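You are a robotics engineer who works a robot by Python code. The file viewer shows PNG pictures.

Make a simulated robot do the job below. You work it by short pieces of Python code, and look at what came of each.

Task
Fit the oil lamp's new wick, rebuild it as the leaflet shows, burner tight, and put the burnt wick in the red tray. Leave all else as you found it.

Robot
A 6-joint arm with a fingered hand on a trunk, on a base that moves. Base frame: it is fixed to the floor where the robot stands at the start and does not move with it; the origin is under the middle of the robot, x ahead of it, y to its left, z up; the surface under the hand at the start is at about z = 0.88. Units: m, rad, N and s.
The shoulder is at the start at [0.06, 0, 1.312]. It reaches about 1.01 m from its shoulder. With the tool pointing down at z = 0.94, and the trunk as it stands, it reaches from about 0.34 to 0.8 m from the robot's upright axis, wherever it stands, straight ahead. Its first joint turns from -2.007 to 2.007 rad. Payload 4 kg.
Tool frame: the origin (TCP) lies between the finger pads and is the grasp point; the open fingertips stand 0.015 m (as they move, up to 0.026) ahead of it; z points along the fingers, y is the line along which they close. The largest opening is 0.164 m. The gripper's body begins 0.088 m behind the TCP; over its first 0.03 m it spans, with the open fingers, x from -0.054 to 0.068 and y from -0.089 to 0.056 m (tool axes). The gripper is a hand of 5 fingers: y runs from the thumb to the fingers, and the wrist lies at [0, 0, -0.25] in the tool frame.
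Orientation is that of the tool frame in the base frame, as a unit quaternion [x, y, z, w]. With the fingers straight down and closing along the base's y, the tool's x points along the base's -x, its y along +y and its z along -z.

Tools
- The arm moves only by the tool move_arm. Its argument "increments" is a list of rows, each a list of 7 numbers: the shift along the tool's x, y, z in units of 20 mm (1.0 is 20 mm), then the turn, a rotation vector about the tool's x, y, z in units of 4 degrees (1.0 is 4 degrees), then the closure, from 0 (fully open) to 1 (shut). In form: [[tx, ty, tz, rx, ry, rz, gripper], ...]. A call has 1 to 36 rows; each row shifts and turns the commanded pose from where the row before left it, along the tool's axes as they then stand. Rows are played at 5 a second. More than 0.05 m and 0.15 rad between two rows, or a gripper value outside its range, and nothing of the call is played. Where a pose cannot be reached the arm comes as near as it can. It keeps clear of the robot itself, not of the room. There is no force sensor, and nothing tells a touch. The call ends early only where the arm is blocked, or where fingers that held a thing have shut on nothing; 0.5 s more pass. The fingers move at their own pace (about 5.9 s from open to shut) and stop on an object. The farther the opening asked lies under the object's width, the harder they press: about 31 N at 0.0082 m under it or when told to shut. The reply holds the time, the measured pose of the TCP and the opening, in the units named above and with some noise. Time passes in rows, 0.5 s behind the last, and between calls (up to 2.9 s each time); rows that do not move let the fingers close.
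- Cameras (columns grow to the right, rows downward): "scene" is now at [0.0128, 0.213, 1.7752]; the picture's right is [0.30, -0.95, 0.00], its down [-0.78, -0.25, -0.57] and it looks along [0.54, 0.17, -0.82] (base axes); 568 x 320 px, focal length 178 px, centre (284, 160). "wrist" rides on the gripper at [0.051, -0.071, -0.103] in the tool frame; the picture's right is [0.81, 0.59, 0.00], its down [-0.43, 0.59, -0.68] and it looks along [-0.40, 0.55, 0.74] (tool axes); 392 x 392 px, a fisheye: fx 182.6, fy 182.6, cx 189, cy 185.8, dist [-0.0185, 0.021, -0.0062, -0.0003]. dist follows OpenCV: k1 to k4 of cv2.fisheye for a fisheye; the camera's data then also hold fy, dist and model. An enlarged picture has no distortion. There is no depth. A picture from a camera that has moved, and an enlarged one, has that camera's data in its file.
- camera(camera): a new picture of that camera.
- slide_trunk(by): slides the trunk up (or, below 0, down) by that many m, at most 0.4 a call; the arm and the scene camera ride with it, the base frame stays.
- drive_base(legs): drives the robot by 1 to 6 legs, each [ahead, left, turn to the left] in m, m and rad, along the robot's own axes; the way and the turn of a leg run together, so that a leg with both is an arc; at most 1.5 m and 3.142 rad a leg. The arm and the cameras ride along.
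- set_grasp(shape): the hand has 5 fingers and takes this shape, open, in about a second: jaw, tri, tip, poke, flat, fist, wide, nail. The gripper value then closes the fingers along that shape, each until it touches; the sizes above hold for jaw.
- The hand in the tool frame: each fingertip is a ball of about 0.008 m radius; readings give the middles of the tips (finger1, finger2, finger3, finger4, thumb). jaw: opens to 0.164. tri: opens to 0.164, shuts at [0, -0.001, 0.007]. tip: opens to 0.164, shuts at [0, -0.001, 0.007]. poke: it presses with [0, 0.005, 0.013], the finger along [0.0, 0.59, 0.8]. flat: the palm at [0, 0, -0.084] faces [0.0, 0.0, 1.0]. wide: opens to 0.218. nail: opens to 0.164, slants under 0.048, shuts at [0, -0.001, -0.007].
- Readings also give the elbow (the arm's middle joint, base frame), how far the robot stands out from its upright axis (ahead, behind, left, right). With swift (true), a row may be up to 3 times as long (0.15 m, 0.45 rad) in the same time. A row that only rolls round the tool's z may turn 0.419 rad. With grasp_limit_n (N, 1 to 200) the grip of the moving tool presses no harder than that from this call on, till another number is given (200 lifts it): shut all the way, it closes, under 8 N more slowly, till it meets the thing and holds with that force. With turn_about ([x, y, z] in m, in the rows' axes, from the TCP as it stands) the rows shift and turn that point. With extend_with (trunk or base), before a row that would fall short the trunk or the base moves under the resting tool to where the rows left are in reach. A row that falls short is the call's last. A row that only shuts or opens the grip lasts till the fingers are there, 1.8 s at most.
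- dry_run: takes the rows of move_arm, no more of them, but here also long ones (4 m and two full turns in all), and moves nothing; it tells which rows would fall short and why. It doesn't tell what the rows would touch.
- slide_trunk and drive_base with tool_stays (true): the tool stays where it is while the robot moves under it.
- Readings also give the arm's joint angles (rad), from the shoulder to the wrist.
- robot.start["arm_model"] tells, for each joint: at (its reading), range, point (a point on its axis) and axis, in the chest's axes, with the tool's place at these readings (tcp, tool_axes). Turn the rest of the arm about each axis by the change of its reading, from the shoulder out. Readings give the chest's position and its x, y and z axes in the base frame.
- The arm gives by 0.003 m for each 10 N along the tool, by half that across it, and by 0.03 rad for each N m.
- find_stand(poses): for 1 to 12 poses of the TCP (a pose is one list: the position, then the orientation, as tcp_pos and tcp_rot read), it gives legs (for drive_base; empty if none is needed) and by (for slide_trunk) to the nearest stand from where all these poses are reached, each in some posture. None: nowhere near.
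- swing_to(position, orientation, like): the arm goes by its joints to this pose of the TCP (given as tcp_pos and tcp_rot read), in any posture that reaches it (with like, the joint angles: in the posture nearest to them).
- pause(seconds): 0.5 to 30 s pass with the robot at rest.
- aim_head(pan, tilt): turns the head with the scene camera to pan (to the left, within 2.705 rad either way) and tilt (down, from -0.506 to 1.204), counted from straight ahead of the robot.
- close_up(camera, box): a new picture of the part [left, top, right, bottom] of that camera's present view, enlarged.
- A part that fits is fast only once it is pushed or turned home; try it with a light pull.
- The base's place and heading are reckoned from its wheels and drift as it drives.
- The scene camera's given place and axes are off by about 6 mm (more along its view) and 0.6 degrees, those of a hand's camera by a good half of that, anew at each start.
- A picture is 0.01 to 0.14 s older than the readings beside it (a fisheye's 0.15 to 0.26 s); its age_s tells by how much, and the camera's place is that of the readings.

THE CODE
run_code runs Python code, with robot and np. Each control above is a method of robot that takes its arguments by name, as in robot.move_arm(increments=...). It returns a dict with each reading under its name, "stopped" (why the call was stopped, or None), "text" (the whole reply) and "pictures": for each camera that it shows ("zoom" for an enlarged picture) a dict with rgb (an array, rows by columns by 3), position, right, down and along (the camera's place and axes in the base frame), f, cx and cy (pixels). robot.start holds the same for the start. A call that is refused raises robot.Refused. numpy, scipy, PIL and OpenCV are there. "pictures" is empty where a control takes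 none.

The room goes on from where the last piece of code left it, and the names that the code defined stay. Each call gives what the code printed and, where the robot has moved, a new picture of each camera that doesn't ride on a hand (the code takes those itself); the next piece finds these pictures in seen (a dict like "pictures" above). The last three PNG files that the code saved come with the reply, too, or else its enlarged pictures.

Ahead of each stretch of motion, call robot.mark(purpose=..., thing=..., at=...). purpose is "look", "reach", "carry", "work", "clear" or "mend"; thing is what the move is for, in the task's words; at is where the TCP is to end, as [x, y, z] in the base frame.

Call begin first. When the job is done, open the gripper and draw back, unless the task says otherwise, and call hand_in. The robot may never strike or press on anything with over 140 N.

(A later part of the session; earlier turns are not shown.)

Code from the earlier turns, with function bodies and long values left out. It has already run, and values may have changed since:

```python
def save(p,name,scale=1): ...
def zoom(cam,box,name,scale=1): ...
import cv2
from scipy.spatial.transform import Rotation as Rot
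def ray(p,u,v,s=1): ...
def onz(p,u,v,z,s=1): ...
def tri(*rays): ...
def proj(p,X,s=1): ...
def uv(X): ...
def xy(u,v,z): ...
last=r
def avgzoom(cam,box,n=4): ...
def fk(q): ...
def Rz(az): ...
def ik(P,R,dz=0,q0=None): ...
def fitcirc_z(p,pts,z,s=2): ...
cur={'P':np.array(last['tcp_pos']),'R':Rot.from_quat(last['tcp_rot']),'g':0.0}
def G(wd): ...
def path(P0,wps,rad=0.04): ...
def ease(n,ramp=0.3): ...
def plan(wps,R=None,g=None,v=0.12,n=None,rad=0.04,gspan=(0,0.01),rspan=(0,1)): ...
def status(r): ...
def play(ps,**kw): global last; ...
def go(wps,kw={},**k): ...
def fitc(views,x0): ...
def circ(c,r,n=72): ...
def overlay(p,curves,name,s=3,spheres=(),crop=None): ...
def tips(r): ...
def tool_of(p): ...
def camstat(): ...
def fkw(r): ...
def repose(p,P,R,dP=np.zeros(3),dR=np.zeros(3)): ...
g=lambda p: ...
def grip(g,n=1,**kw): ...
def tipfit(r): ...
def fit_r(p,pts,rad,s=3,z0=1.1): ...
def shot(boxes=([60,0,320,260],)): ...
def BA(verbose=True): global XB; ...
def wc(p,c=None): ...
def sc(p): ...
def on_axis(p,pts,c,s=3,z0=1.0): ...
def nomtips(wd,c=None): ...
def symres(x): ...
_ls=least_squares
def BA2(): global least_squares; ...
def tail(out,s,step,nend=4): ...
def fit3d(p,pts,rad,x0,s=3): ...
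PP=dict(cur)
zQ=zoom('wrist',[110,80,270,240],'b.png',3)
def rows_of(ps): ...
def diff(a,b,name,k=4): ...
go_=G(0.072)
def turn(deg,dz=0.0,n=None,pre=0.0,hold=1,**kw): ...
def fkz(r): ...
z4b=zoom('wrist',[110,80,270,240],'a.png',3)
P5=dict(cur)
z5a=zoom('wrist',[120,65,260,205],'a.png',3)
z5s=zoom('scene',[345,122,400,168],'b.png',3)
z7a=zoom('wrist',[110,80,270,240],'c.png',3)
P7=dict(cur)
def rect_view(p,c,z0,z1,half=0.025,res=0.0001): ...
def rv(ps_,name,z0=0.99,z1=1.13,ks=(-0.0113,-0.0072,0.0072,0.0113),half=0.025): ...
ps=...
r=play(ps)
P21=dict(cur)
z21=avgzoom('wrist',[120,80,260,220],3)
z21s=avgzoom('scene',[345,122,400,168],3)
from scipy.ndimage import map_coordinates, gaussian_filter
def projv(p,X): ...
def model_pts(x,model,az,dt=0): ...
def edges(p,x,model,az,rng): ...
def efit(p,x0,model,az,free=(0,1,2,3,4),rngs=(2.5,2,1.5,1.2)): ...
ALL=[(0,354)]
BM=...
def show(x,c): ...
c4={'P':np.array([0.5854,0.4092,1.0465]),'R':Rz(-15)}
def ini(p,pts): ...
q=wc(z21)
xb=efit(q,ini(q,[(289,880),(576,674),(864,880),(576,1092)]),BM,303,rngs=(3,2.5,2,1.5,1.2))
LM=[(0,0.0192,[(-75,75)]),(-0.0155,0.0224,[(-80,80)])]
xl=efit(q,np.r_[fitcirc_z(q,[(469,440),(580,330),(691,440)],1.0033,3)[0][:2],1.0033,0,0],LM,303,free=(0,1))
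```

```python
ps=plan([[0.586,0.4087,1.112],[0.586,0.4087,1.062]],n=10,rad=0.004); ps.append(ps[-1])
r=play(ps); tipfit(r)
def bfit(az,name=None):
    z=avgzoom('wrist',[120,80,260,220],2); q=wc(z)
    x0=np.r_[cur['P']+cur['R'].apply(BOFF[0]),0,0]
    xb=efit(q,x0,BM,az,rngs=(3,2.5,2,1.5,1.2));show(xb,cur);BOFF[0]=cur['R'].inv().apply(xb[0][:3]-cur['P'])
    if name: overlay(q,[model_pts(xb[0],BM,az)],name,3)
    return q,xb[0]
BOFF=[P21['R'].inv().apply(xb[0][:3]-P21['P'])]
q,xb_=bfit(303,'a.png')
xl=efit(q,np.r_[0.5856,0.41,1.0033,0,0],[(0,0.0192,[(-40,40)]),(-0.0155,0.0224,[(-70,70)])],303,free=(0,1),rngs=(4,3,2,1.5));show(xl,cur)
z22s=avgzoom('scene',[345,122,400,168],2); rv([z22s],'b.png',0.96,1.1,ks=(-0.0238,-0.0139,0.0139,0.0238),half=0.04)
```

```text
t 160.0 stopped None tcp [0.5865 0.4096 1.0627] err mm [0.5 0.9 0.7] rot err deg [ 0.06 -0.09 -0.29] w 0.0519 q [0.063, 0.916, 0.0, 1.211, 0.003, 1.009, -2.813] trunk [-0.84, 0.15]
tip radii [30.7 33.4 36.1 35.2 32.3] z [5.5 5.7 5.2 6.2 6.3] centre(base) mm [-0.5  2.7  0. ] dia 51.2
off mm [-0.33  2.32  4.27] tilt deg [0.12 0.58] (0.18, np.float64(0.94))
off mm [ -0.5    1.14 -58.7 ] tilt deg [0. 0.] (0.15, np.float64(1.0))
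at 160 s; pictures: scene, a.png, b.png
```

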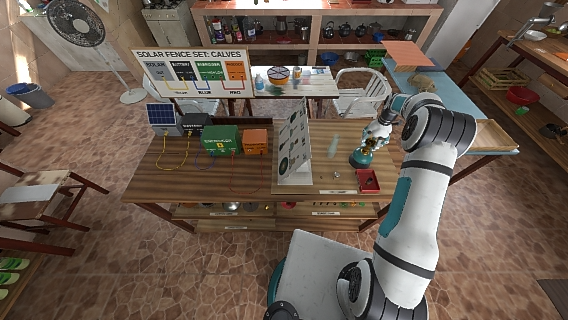

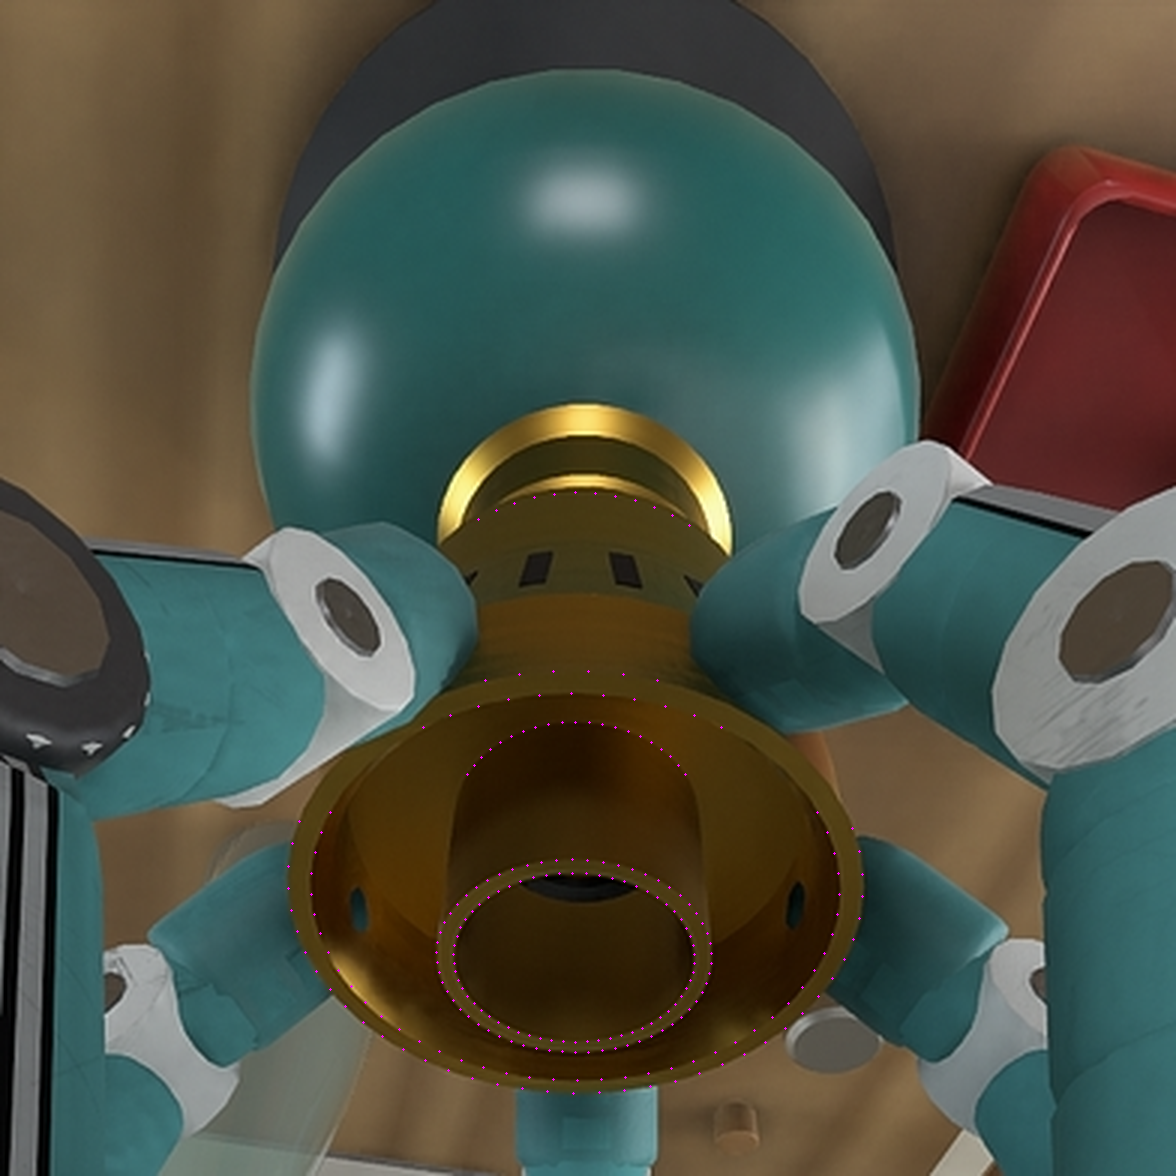

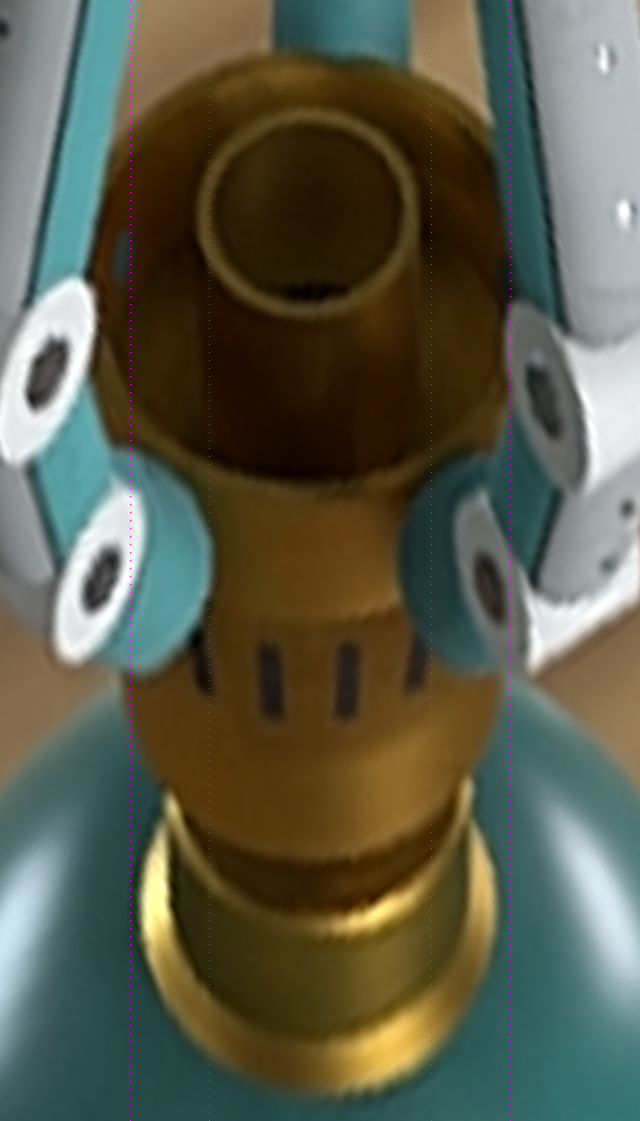

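```python
ps=[(np.array([0.5858,0.4078,z_]),cur['R'],1.0) for z_ in (1.060,1.056,1.052,1.048,1.045,1.043,1.043)]
r=play(ps); tipfit(r); _=camstat()
TM=[(0,0.0072,ALL)]
def height(az,name=None,h0=0.006):
    z=avgzoom('wrist',[135,115,245,225],3); q=wc(z)
    x0=np.r_[cur['P']+cur['R'].apply(BOFF[0]),0,0]
    xb=efit(q,x0,BM,az,rngs=(4,3,2.5,2,1.5,1.2));show(xb,cur);BOFF[0]=cur['R'].inv().apply(xb[0][:3]-cur['P'])
    x0=xb[0].copy();x0[2]+=0.0102-h0
    xt=efit(q,x0,TM,az,free=(2,),rngs=(2,1.5,1.2,1))
    print('burner above its first height, mm',round((xb[0][2]+0.0102-xt[0][2])*1000,2),xt[1:])
    if name: overlay(q,[model_pts(xb[0],BM,az),model_pts(xt[0],TM,az)],name,3)
    return q
q=height(303,'a.png')
```

```text
t 161.6 stopped None tcp [0.5878 0.4084 1.0451] err mm [2.  0.6 2.1] rot err deg [ 0.29 -0.22 -0.45] w 0.0524 q [0.065, 0.942, 0.0, 1.211, 0.007, 0.983, -2.817] trunk [-0.84, 0.15]
tip radii [31.8 33.4 35.4 35.2 32.3] z [6.6 5.7 5.9 6.2 6.3] centre(base) mm [-0.4  2.   0. ] dia 51.3
cam-tcp [0.5856 0.4084 1.0465] err mm [-0.2  0.6  3.5] rot [ 0.34 -0.04 -0.4 ]
off mm [-0.34  2.07  4.5 ] tilt deg [0.18 0.07] (0.21, np.float64(0.96))
burner above its first height, mm 6.23 (0.23, np.float64(0.75))
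at 162 s; pictures: scene, a.png
```

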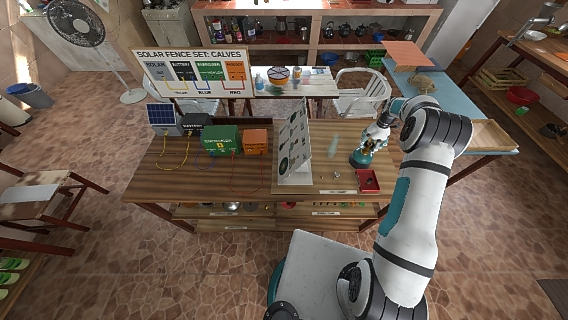

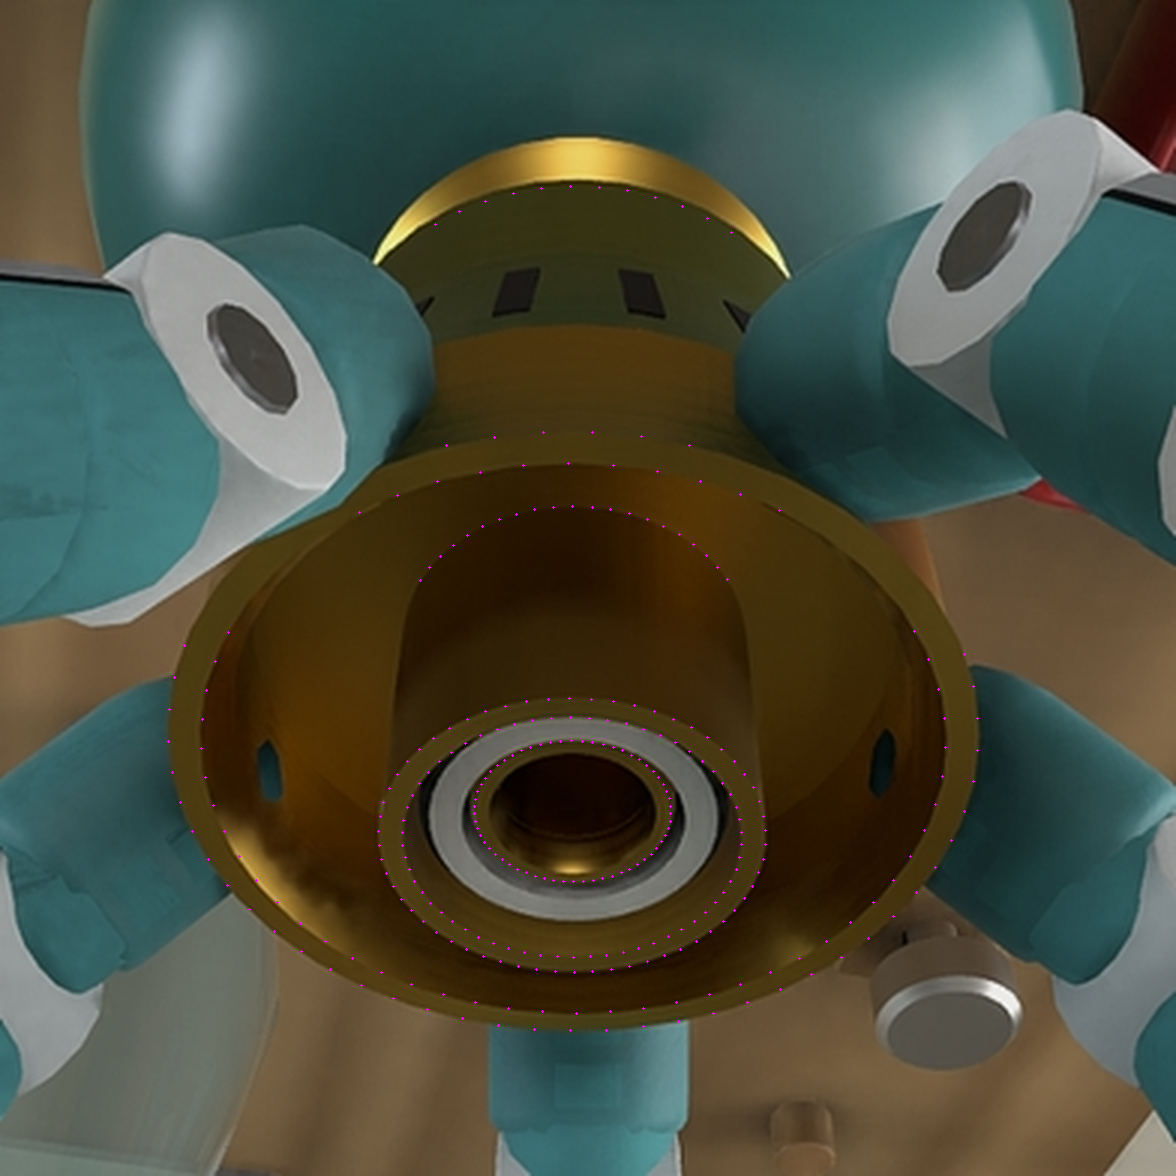

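```python
AZ=[303.0]
def screw(deg,dz,n,hold=1):
    off=cur['R'].apply(BOFF[0])*[1,1,0]; C=cur['P']+off
    ps=[(C-Rot.from_euler('z',deg*e,degrees=True).apply(off)+[0,0,dz*e],Rz(AZ[0]+deg*e),1.0) for e in ease(n,0.12)]; ps+=[ps[-1]]*hold
    r=play(ps); AZ[0]+=deg; return r
robot.mark(purpose='work',thing='burner',at=[0.5855,0.4099,1.0435])
r=screw(-150,-0.0008,20); tipfit(r); q=height(AZ[0],'a.png',0.0055)
```

```text
t 166.0 stopped None tcp [0.5853 0.4129 1.0447] err mm [1.2 1.4 2.5] rot err deg [-0.17  0.15 -0.09] w 0.0521 q [0.056, 0.944, 0.0, 1.213, -0.003, 0.986, -0.19] trunk [-0.84, 0.15]
tip radii [31.8 33.4 34.6 33.7 32.3] z [6.6 5.7 5.7 4.6 6.3] centre(base) mm [ 1.1 -0.8  0. ] dia 50.3
off mm [ 1.04 -1.51  4.54] tilt deg [-0.21 -0.03] (0.2, np.float64(0.97))
burner above its first height, mm 5.31 (0.3, np.float64(0.75))
at 166 s; pictures: scene, a.png
```

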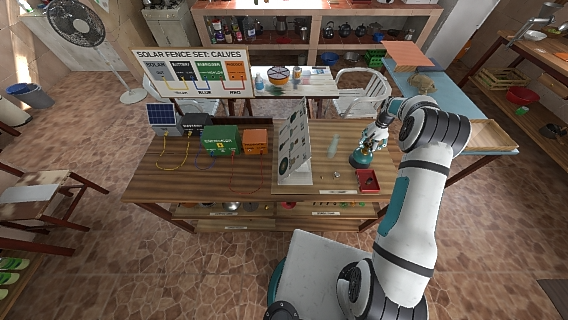

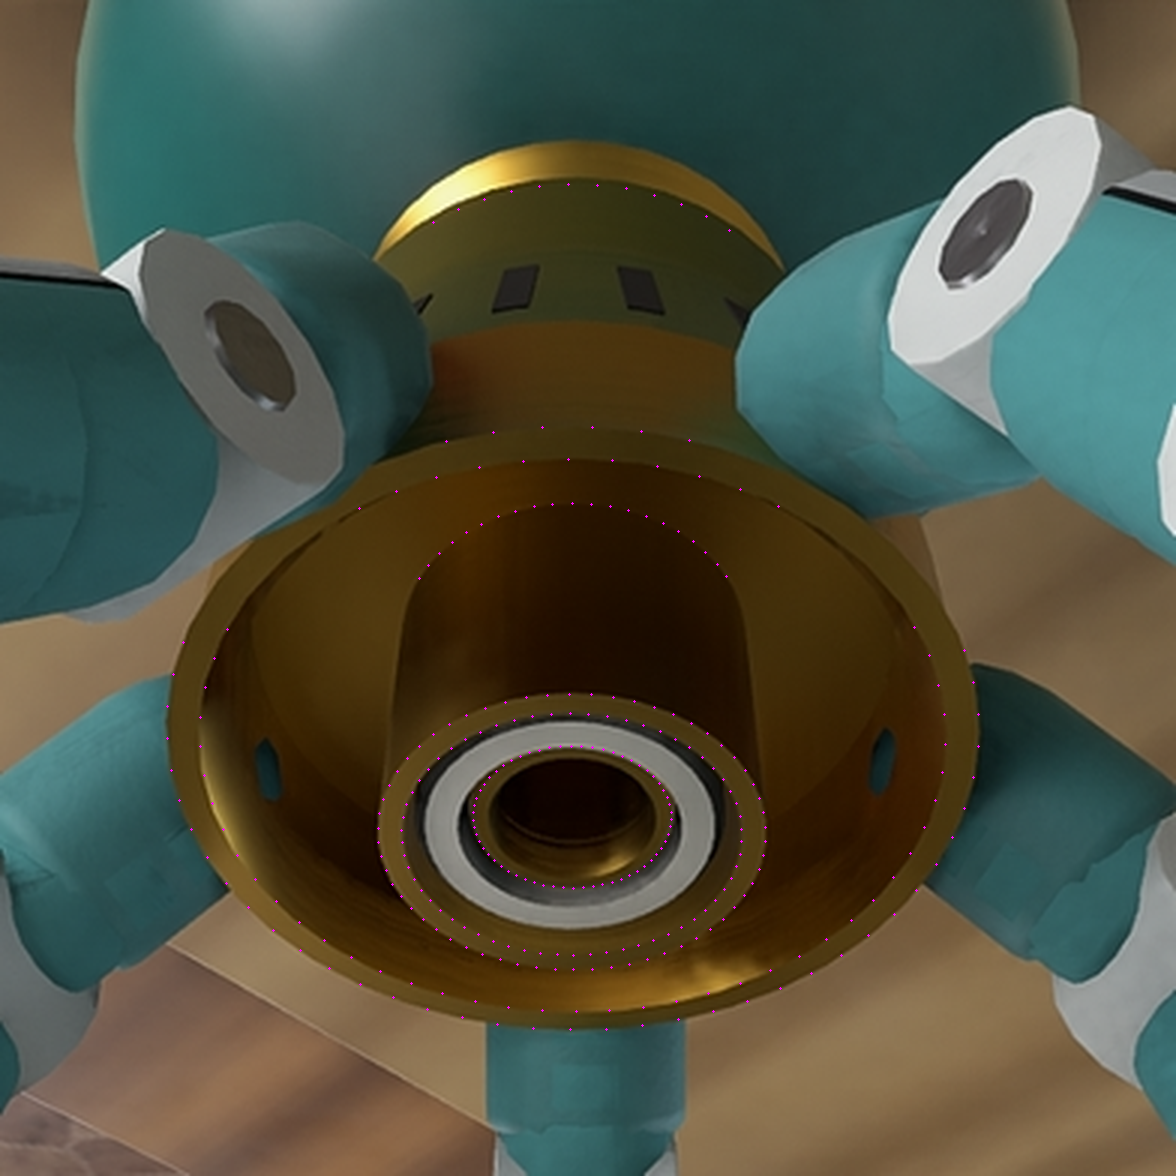

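```python
r=screw(-168,-0.0009,22); q=height(AZ[0],None,0.0044)
LC=np.array([0.5852,0.4097])
def rewind(h,deg=320,xy_=None):
    P=np.array([*(LC if xy_ is None else xy_),1.0437+h-0.002]); a=AZ[0]
    n=int(np.ceil((deg-5)/18.6))
    ps=[(cur['P'],cur['R'],go_),(P,Rz(a+5),go_)]+[(P,Rz(a+5+(deg-5)*e),go_) for e in ease(n,0.2)]+[(P,Rz(a+deg),go_)]
    r=play(ps); AZ[0]+=deg; BOFF[0]=np.array([0,0,-0.002]); return r
r=rewind(0.0043); q=height(AZ[0],'a.png',0.0044)
```

```text
t 171.1 stopped None tcp [0.5868 0.4097 1.0447] err mm [0.3 1.  3.4] rot err deg [0.   0.   0.18] w 0.052 q [0.061, 0.951, 0.0, 1.199, 0.002, 0.99, 2.73] trunk [-0.84, 0.15]
off mm [-1.4   1.03  4.44] tilt deg [ 0.02 -0.03] (0.22, np.float64(0.98))
burner above its first height, mm 4.35 (0.1, np.float64(0.85))
t 176.3 stopped None tcp [0.5862 0.4119 1.0484] err mm [1.  2.2 2.4] rot err deg [-0.13  0.19  0.09] w 0.073 q [0.058, 0.939, 0.0, 1.211, 0.0, 0.991, -2.848] trunk [-0.84, 0.15]
off mm [-0.4   0.19  1.58] tilt deg [-2.71  0.58] (0.48, np.float64(0.59))
burner above its first height, mm 5.11 (0.5, np.float64(0.48))
at 176 s; pictures: scene, a.png
```

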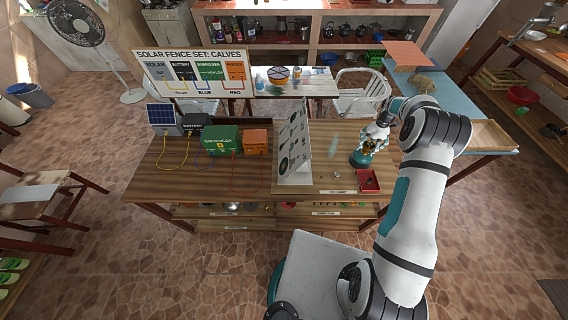

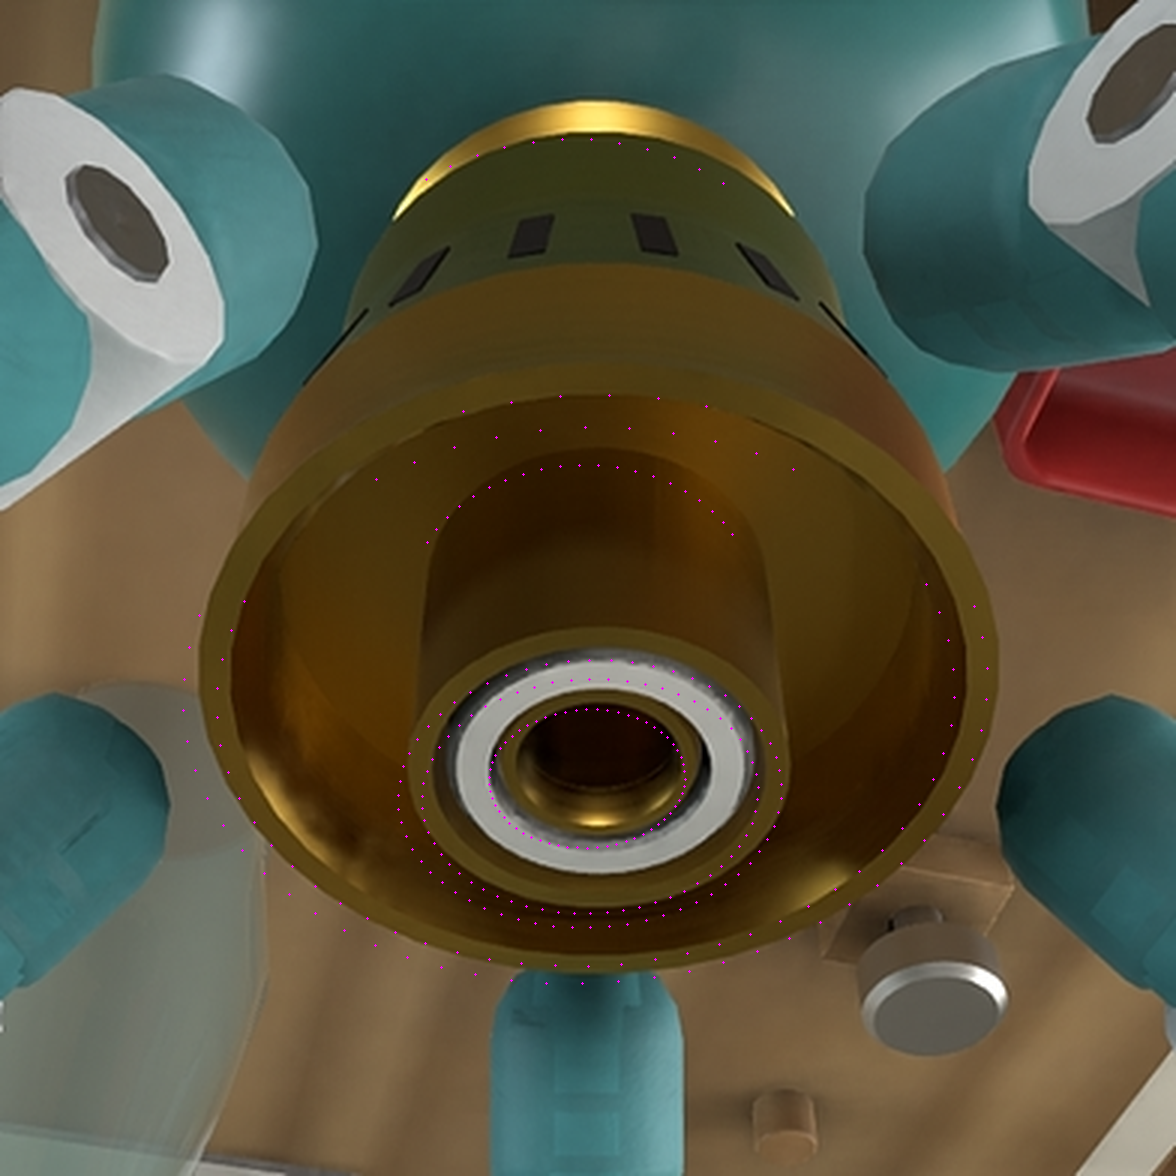

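```python
def coarse(p,x0,model,az,R_=0.004):
    g=np.sqrt(p['rgb'].astype(np.float32));gx=cv2.Sobel(g,-1,1,0);gy=cv2.Sobel(g,-1,0,1);m=gaussian_filter(np.minimum(np.sqrt((gx**2+gy**2).sum(2)),4),0.8)
    X=model_pts(x0,model,az);best=(-1,None);st=np.arange(-R_,R_+1e-6,0.0005)
    for a in st:
        for b in st:
            for c in st:
                u=projv(p,X+[a,b,c]);s=map_coordinates(m,[u[:,1],u[:,0]],order=1).sum()
                if s>best[0]: best=(s,np.array([a,b,c,0,0]))
    return x0+best[1]
def height(az,name=None,h0=0.006):
    z=avgzoom('wrist',[135,115,245,225],3); q=wc(z)
    x0=coarse(q,np.r_[cur['P']+[0,0,0.002],0,0],BM,az)
    xb=efit(q,x0,BM,az,rngs=(2.5,2,1.5,1.2));show(xb,cur);BOFF[0]=cur['R'].inv().apply(xb[0][:3]-cur['P'])
    x0=xb[0].copy();x0[2]+=0.0102-h0
    xt=efit(q,x0,TM,az,free=(2,),rngs=(2,1.5,1.2,1))
    print('burner above its first height, mm',round((xb[0][2]+0.0102-xt[0][2])*1000,2),xt[1:])
    if name: overlay(q,[model_pts(xb[0],BM,az),model_pts(xt[0],TM,az)],name,3)
    return q
q=height(AZ[0],'a.png',0.0044)
# same measure on the picture from before unscrewing
q0=wc(zQ,PP);x0=coarse(q0,np.r_[PP['P']+[0,0,0.002],0,0],BM,-15);xb=efit(q0,x0,BM,-15,rngs=(2,1.5,1.2,1));show(xb,PP);x0=xb[0].copy();x0[2]+=0.0102
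xt=efit(q0,x0,TM,-15,free=(2,),rngs=(1.2,1,1));print('start',(xb[0][2]+0.0102-xt[0][2])*1000)
```

```text
off mm [-0.61 -1.    0.02] tilt deg [-0.05 -0.25] (0.18, np.float64(0.94))
burner above its first height, mm 4.49 (0.33, np.float64(0.75))
off mm [-0.16 -0.22  4.  ] tilt deg [ 0.03 -0.25] (0.15, np.float64(0.86))
start 0.08324598218090173
at 176 s; pictures: a.png
```

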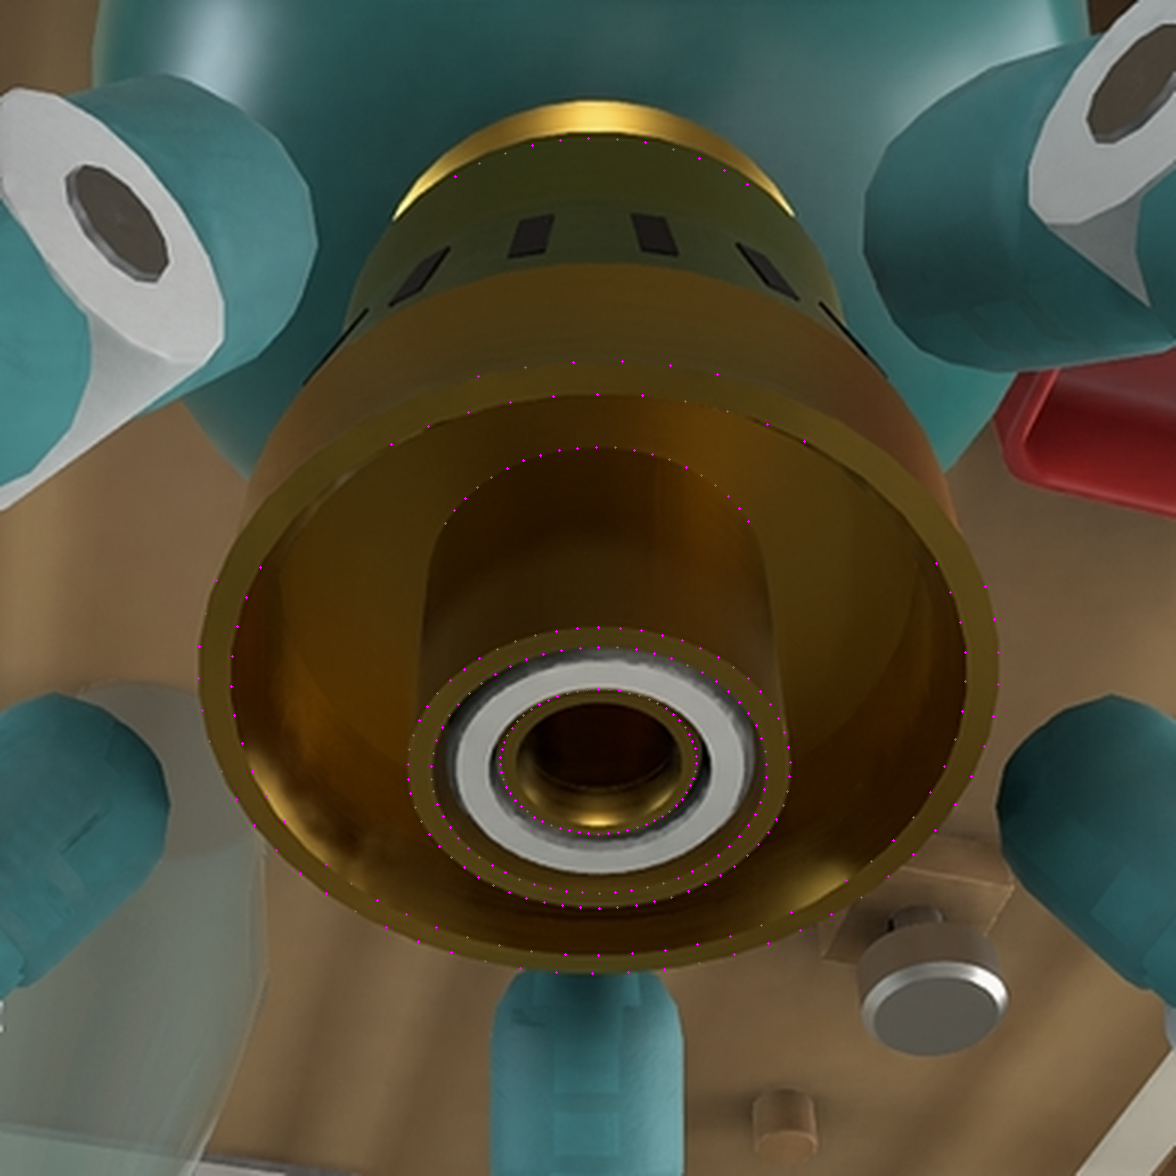

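```python
def regrip():
    P=cur['P']+cur['R'].apply(BOFF[0])-[0,0,0.0023]
    r=play([(P,cur['R'],G(0.068)),(P,cur['R'],1.0)]); tipfit(r); return r
def stroke(deg,press,n=None):
    n=n or int(np.ceil(abs(deg)/13))
    P=cur['P']-[0,0,press]
    ps=[(P,Rz(AZ[0]+deg*e),1.0) for e in ease(n,0.2)];ps.append(ps[-1])
    r=play(ps);AZ[0]+=deg;return r
robot.mark(purpose='work',thing='burner',at=[0.5848,0.409,1.0415])
regrip(); r=stroke(-320,0.0025); q=height(AZ[0],'a.png',0.0026)
LC=cur['P'][:2].copy()
r=rewind(0.0026-0.002); q=height(AZ[0],'b.png',0.0026)
```

```text
t 178.2 stopped None tcp [0.5865 0.4097 1.0452] err mm [1.9 1.  1.5] rot err deg [-0.07  0.09 -0.32] w 0.0515 q [0.061, 0.942, 0.0, 1.211, 0.0, 0.986, -2.847] trunk [-0.84, 0.15]
tip radii [31.6 32.  34.5 33.5 33.1] z [6.3 5.9 5.7 6.3 5.2] centre(base) mm [0.2 1.3 0. ] dia 49.9
t 183.5 stopped None tcp [0.5867 0.4101 1.0431] err mm [2.1 1.4 1.9] rot err deg [-0.04 -0.25 -0.07] w 0.0522 q [0.059, 0.944, 0.0, 1.213, 0.0, 0.979, 2.737] trunk [-0.84, 0.15]
off mm [-0.72  0.61  3.83] tilt deg [ 0.22 -0.23] (0.2, np.float64(0.94))
burner above its first height, mm 2.65 (0.1, np.float64(0.85))
t 189.0 stopped None tcp [0.5853 0.4104 1.0437] err mm [0.7 1.7 1.4] rot err deg [-0.05 -0.32  0.19] w 0.0731 q [0.061, 0.941, 0.0, 1.22, 0.002, 0.977, -2.854] trunk [-0.84, 0.15]
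off mm [0.83 0.73 2.17] tilt deg [ 0.2  -0.24] (0.19, np.float64(0.9))
burner above its first height, mm 2.69 (0.29, np.float64(0.65))
at 189 s; pictures: scene, a.png, b.png
```

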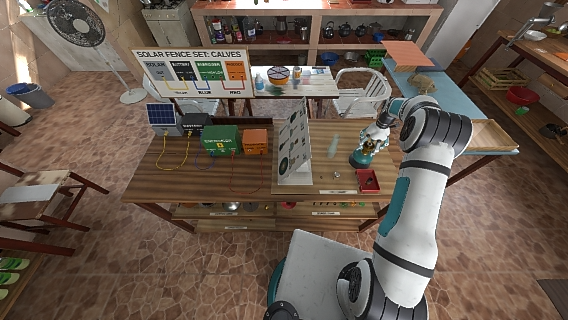

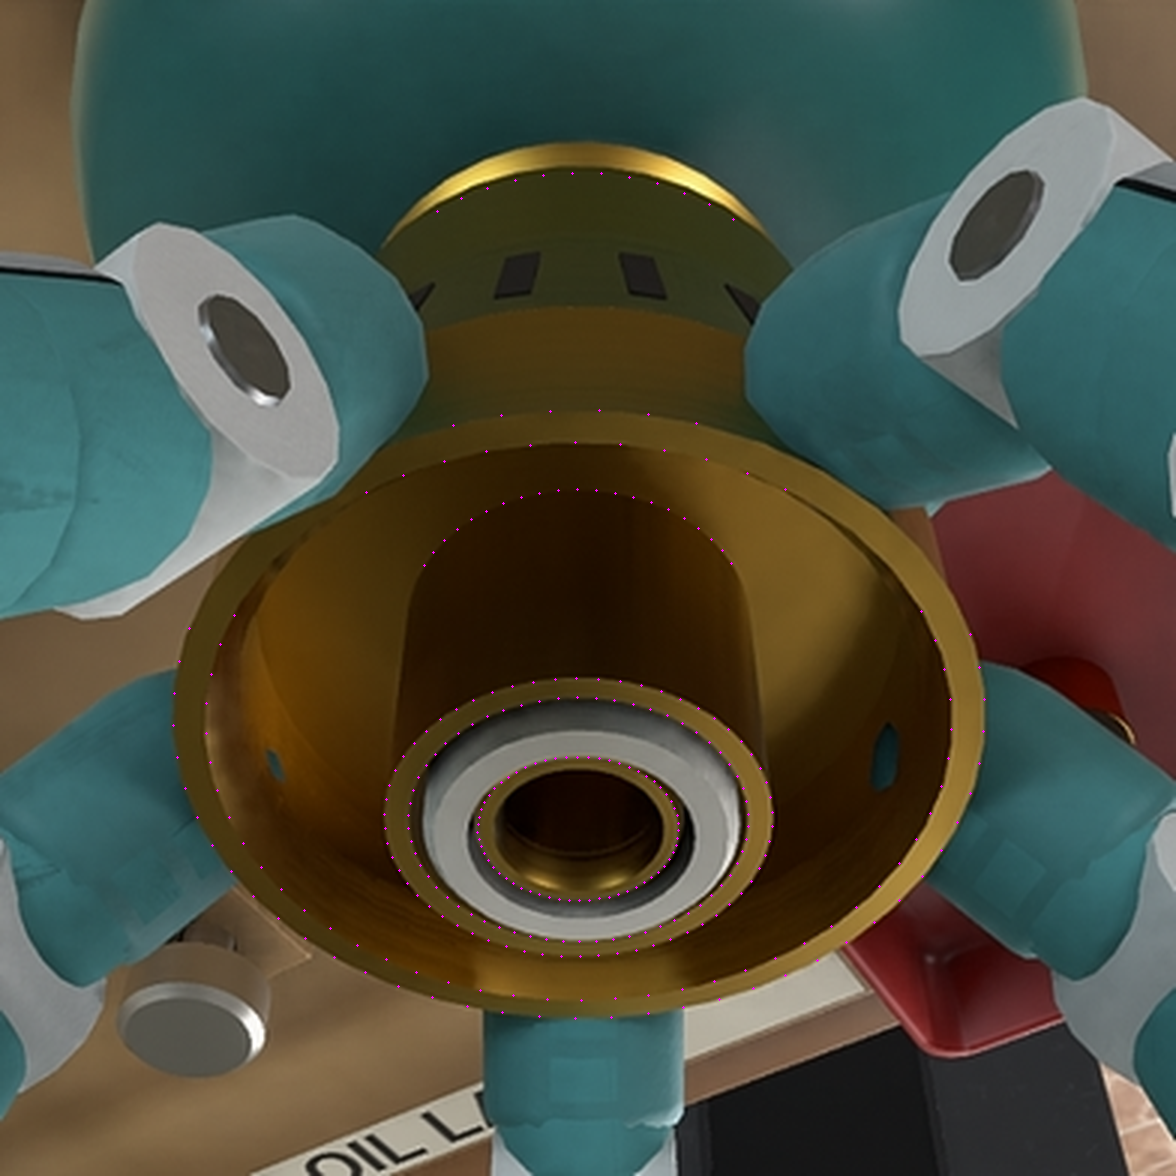

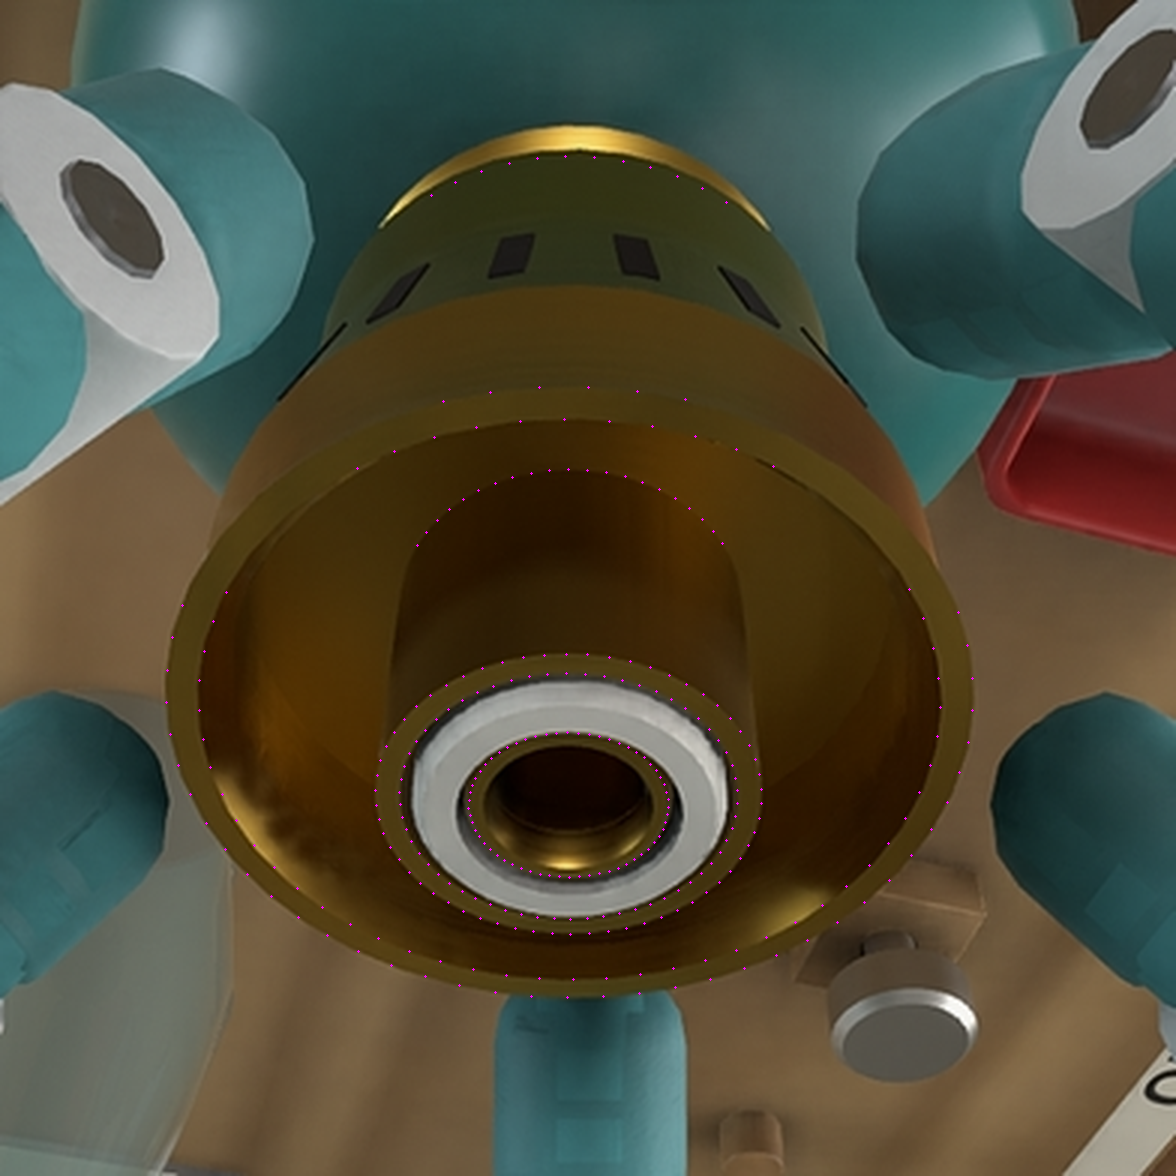

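```python
robot.mark(purpose='work',thing='burner',at=[0.5852,0.4093,1.04])
BOFF[0]=BOFF[0]*[0.7,0.7,1]
regrip(); r=stroke(-320,0.0025); q=height(AZ[0],None,0.0009)
LC=cur['P'][:2].copy()
r=rewind(0.0009-0.002); q=height(AZ[0],'b.png',0.0009)
```

```text
t 190.9 stopped None tcp [0.5859 0.4133 1.0429] err mm [0.7 4.1 0.7] rot err deg [-0.03 -0.16  0.19] w 0.0538 q [0.059, 0.942, 0.0, 1.218, 0.002, 0.976, -2.85] trunk [-0.84, 0.15]
tip radii [34.  32.6 32.2 33.  33.9] z [4.6 5.9 4.9 6.4 6. ] centre(base) mm [ 0.7 -0.7  0. ] dia 50.3
t 196.2 stopped None tcp [0.5853 0.4125 1.0412] err mm [0.1 3.3 1.5] rot err deg [0.   0.   0.09] w 0.0538 q [0.059, 0.948, 0.0, 1.215, 0.0, 0.977, 2.735] trunk [-0.84, 0.15]
off mm [ 0.43 -1.12  3.49] tilt deg [ 0.06 -0.19] (0.19, np.float64(0.9))
burner above its first height, mm 0.8 (0.11, np.float64(0.85))
t 201.4 stopped None tcp [0.5846 0.4119 1.0426] err mm [-0.6  2.7  2. ] rot err deg [-0.04  0.25  0.25] w 0.0735 q [0.059, 0.948, 0.0, 1.211, 0.0, 0.984, -2.854] trunk [-0.84, 0.15]
off mm [-0.45 -0.16  2.67] tilt deg [-0.19 -0.16] (0.17, np.float64(0.87))
burner above its first height, mm 0.88 (0.2, np.float64(0.68))
at 201 s; pictures: scene, b.png
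```

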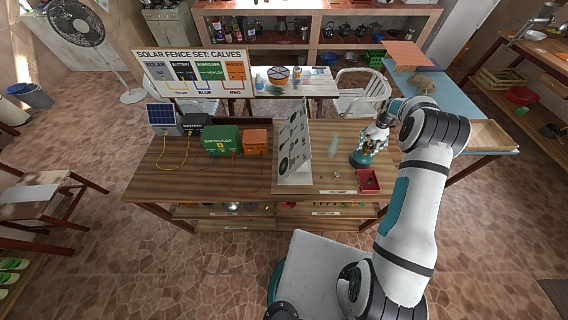

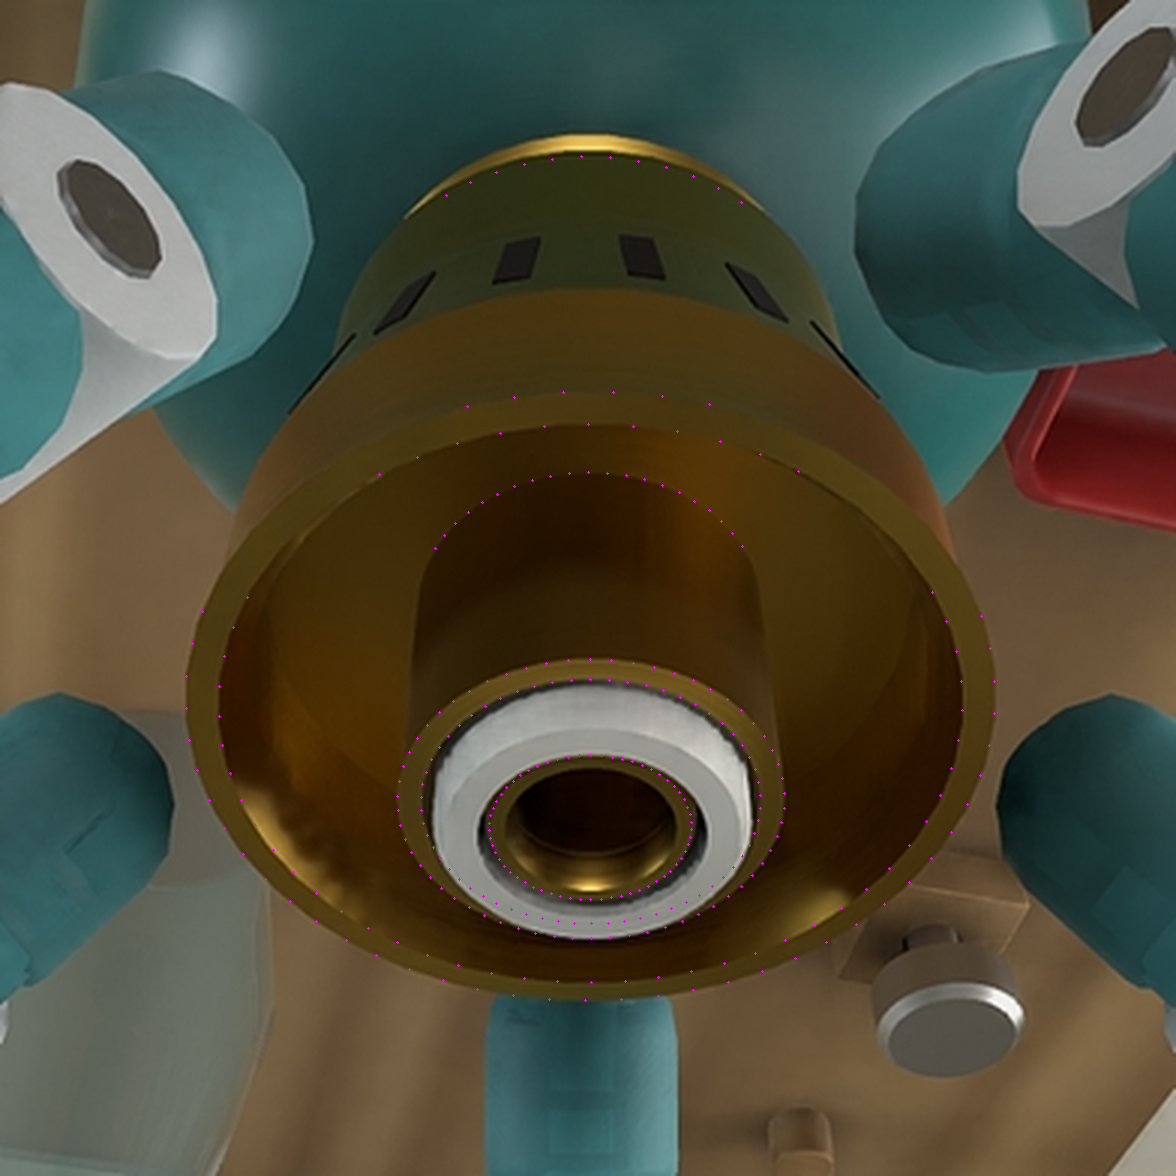

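```python
robot.mark(purpose='work',thing='burner',at=[0.5852,0.4092,1.04])
r=grip(1.0,1); tipfit(r)
r=stroke(-110,0.0035,n=11); q=height(AZ[0],'a.png',0.0003)
def facet(az,verbose=False):
    z=avgzoom('wrist',[140,60,240,160],4);q=wc(z)
    a=np.radians(az+np.arange(-70,70,0.5));rr=np.arange(0.060,0.070,0.00005)
    X=np.array([*cur['P'][:2],0.8935-0.003])+np.stack([rr[None]*np.cos(a)[:,None],rr[None]*np.sin(a)[:,None],0*rr[None]*a[:,None]],-1)
    u=projv(q,X.reshape(-1,3));g=gaussian_filter(z['rgb'][...,0].astype(float),0.7);v=map_coordinates(g,[u[:,1],u[:,0]],order=3,mode='nearest').reshape(len(a),-1)
    e=rr[np.gradient(v,axis=1).argmax(1)];k=np.abs(np.degrees(a)-az)<55;a=a[k];e=e[k];e=e-np.polyval(np.polyfit(a,e,4),a)
    c={N:np.mean(e*np.exp(1j*N*a)) for N in (24,28,32,36,40,48,64)}
    if verbose: print({N:round(abs(v)*1e6) for N,v in c.items()})
    return c
def slot(q,az):
    C=cur['P']+cur['R'].apply(BOFF[0]);a=np.arange(-28,28,0.1)
    X=C+np.c_[0.0268*np.cos(np.radians(az+a)),0.0268*np.sin(np.radians(az+a)),0*a-0.024];u=projv(q,X)
    v=map_coordinates(q['rgb'][...,1].astype(float)-q['rgb'][...,2],[u[:,1],u[:,0]],order=1);d=v<(v.min()+np.median(v))/2
    from scipy.ndimage import label
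    l,n=label(d);return [round(a[l==i+1].mean(),1) for i in range(n) if (l==i+1).sum()>15]
c0=facet(AZ[0],True); print(slot(q,AZ[0]))
lag=lambda r:round(np.degrees(r['joint angles'][0]+r['joint angles'][6])+AZ[0],2)
print(lag(r))
```

```text
t 202.9 stopped None tcp [0.5868 0.4123 1.0409] err mm [1.6 3.1 0.3] rot err deg [-0.13  0.19  0.09] w 0.0529 q [0.059, 0.949, 0.0, 1.21, 0.0, 0.983, -2.852] trunk [-0.84, 0.15]
tip radii [34.  34.1 34.1 32.9 33.2] z [6.2 6.4 6.2 7.  5.7] centre(base) mm [-0.6 -0.2  0. ] dia 51.3
t 205.4 stopped None tcp [0.5861 0.4115 1.041 ] err mm [0.9 2.3 3.9] rot err deg [0.04 0.11 0.41] w 0.0529 q [0.061, 0.953, 0.0, 1.206, 0.003, 0.983, -0.939] trunk [-0.84, 0.15]
off mm [-0.07  0.57  4.09] tilt deg [-0.3   0.07] (0.2, np.float64(0.86))
burner above its first height, mm 0.24 (0.29, np.float64(0.73))
{24: 1, 28: 1, 32: 3, 36: 5, 40: 36, 48: 3, 64: 5}
[np.float64(-10.3), np.float64(10.5)]
144.69
at 205 s; pictures: scene, a.png
```

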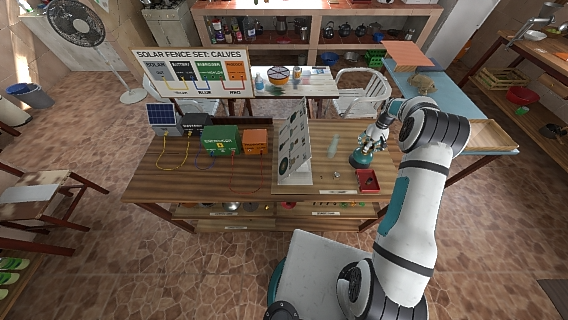

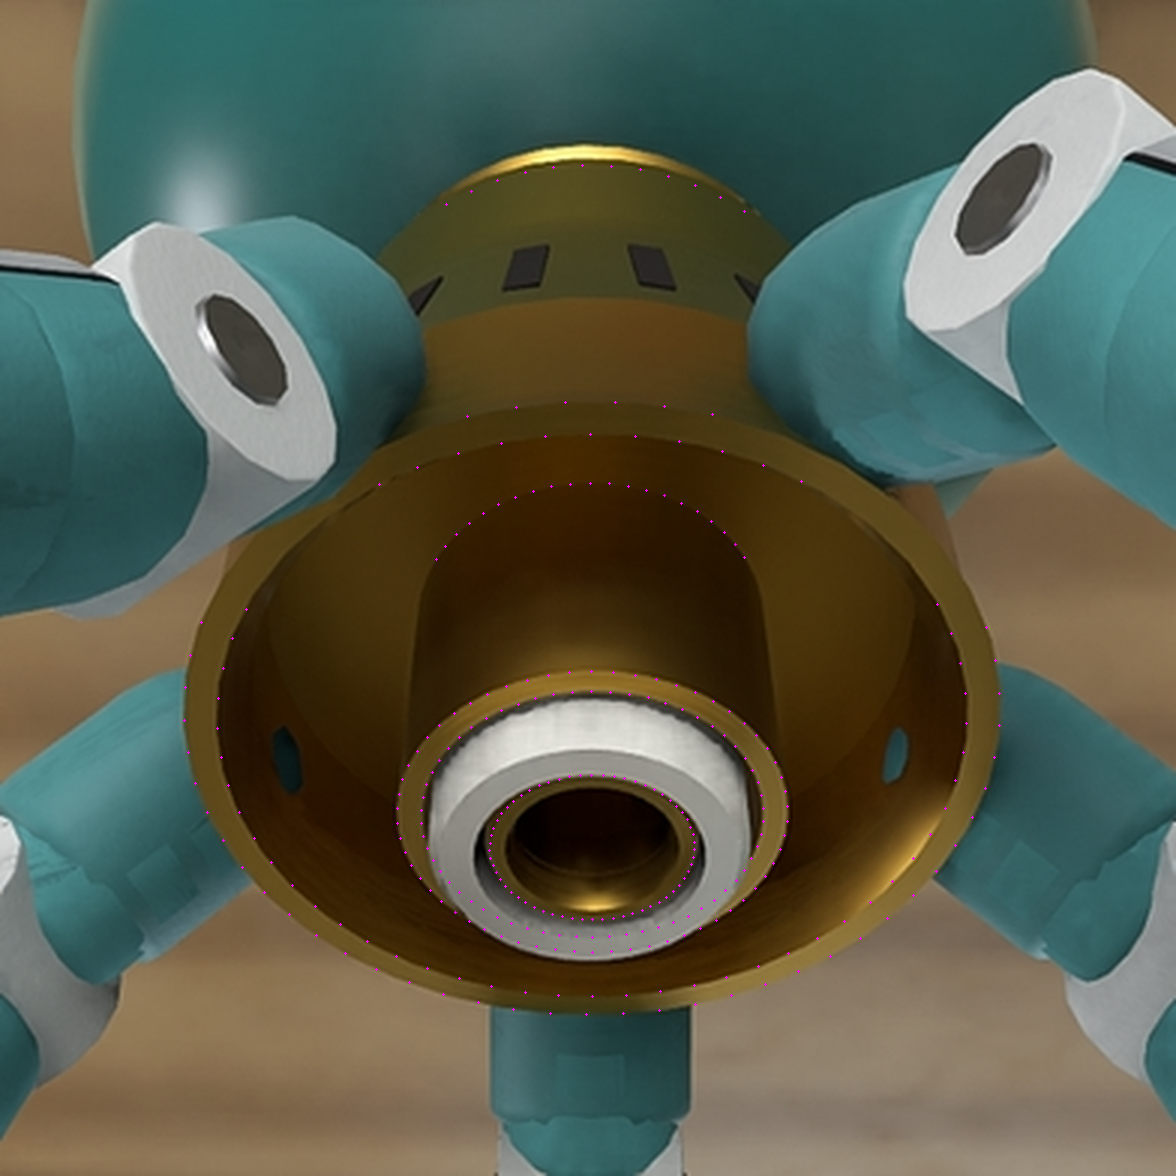

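```python
ph=lambda c:np.degrees(np.angle(c[40]/c0[40]))/40
def step(deg,press=0.0):
    P=cur['P']-[0,0,press]
    ps=[(P,Rz(AZ[0]+deg*e),1.0) for e in (0.3,0.7,1,1,1)]
    r=play(ps);AZ[0]+=deg;q=height(AZ[0],'a.png',0.0001);c=facet(AZ[0]);s=slot(q,AZ[0])
    print('az',AZ[0],'lag',lag(r),'font turn',round(ph(c),2),round(abs(c[40])*1e6),'slots',s);return lag(r),ph(c),s
for i in range(4):
    l_,p_,s_=step(-12)
    if l_>145.5 or abs(p_)>1.0 or abs(np.mean(s_))>2 or last['stopped']: break
```

```text
t 206.5 stopped None tcp [0.5861 0.4114 1.041 ] err mm [0.9 2.2 3.9] rot err deg [0.15 0.31 0.64] w 0.0528 q [0.061, 0.955, 0.0, 1.204, 0.005, 0.984, -0.735] trunk [-0.84, 0.15]
off mm [-0.17  0.71  4.14] tilt deg [-0.33  0.22] (0.18, np.float64(0.88))
burner above its first height, mm 0.17 (0.24, np.float64(0.75))
az 183.0 lag 144.38 font turn 2.67 37 slots [np.float64(-27.2), np.float64(-9.5), np.float64(11.2)]
at 207 s; pictures: scene, a.png
```

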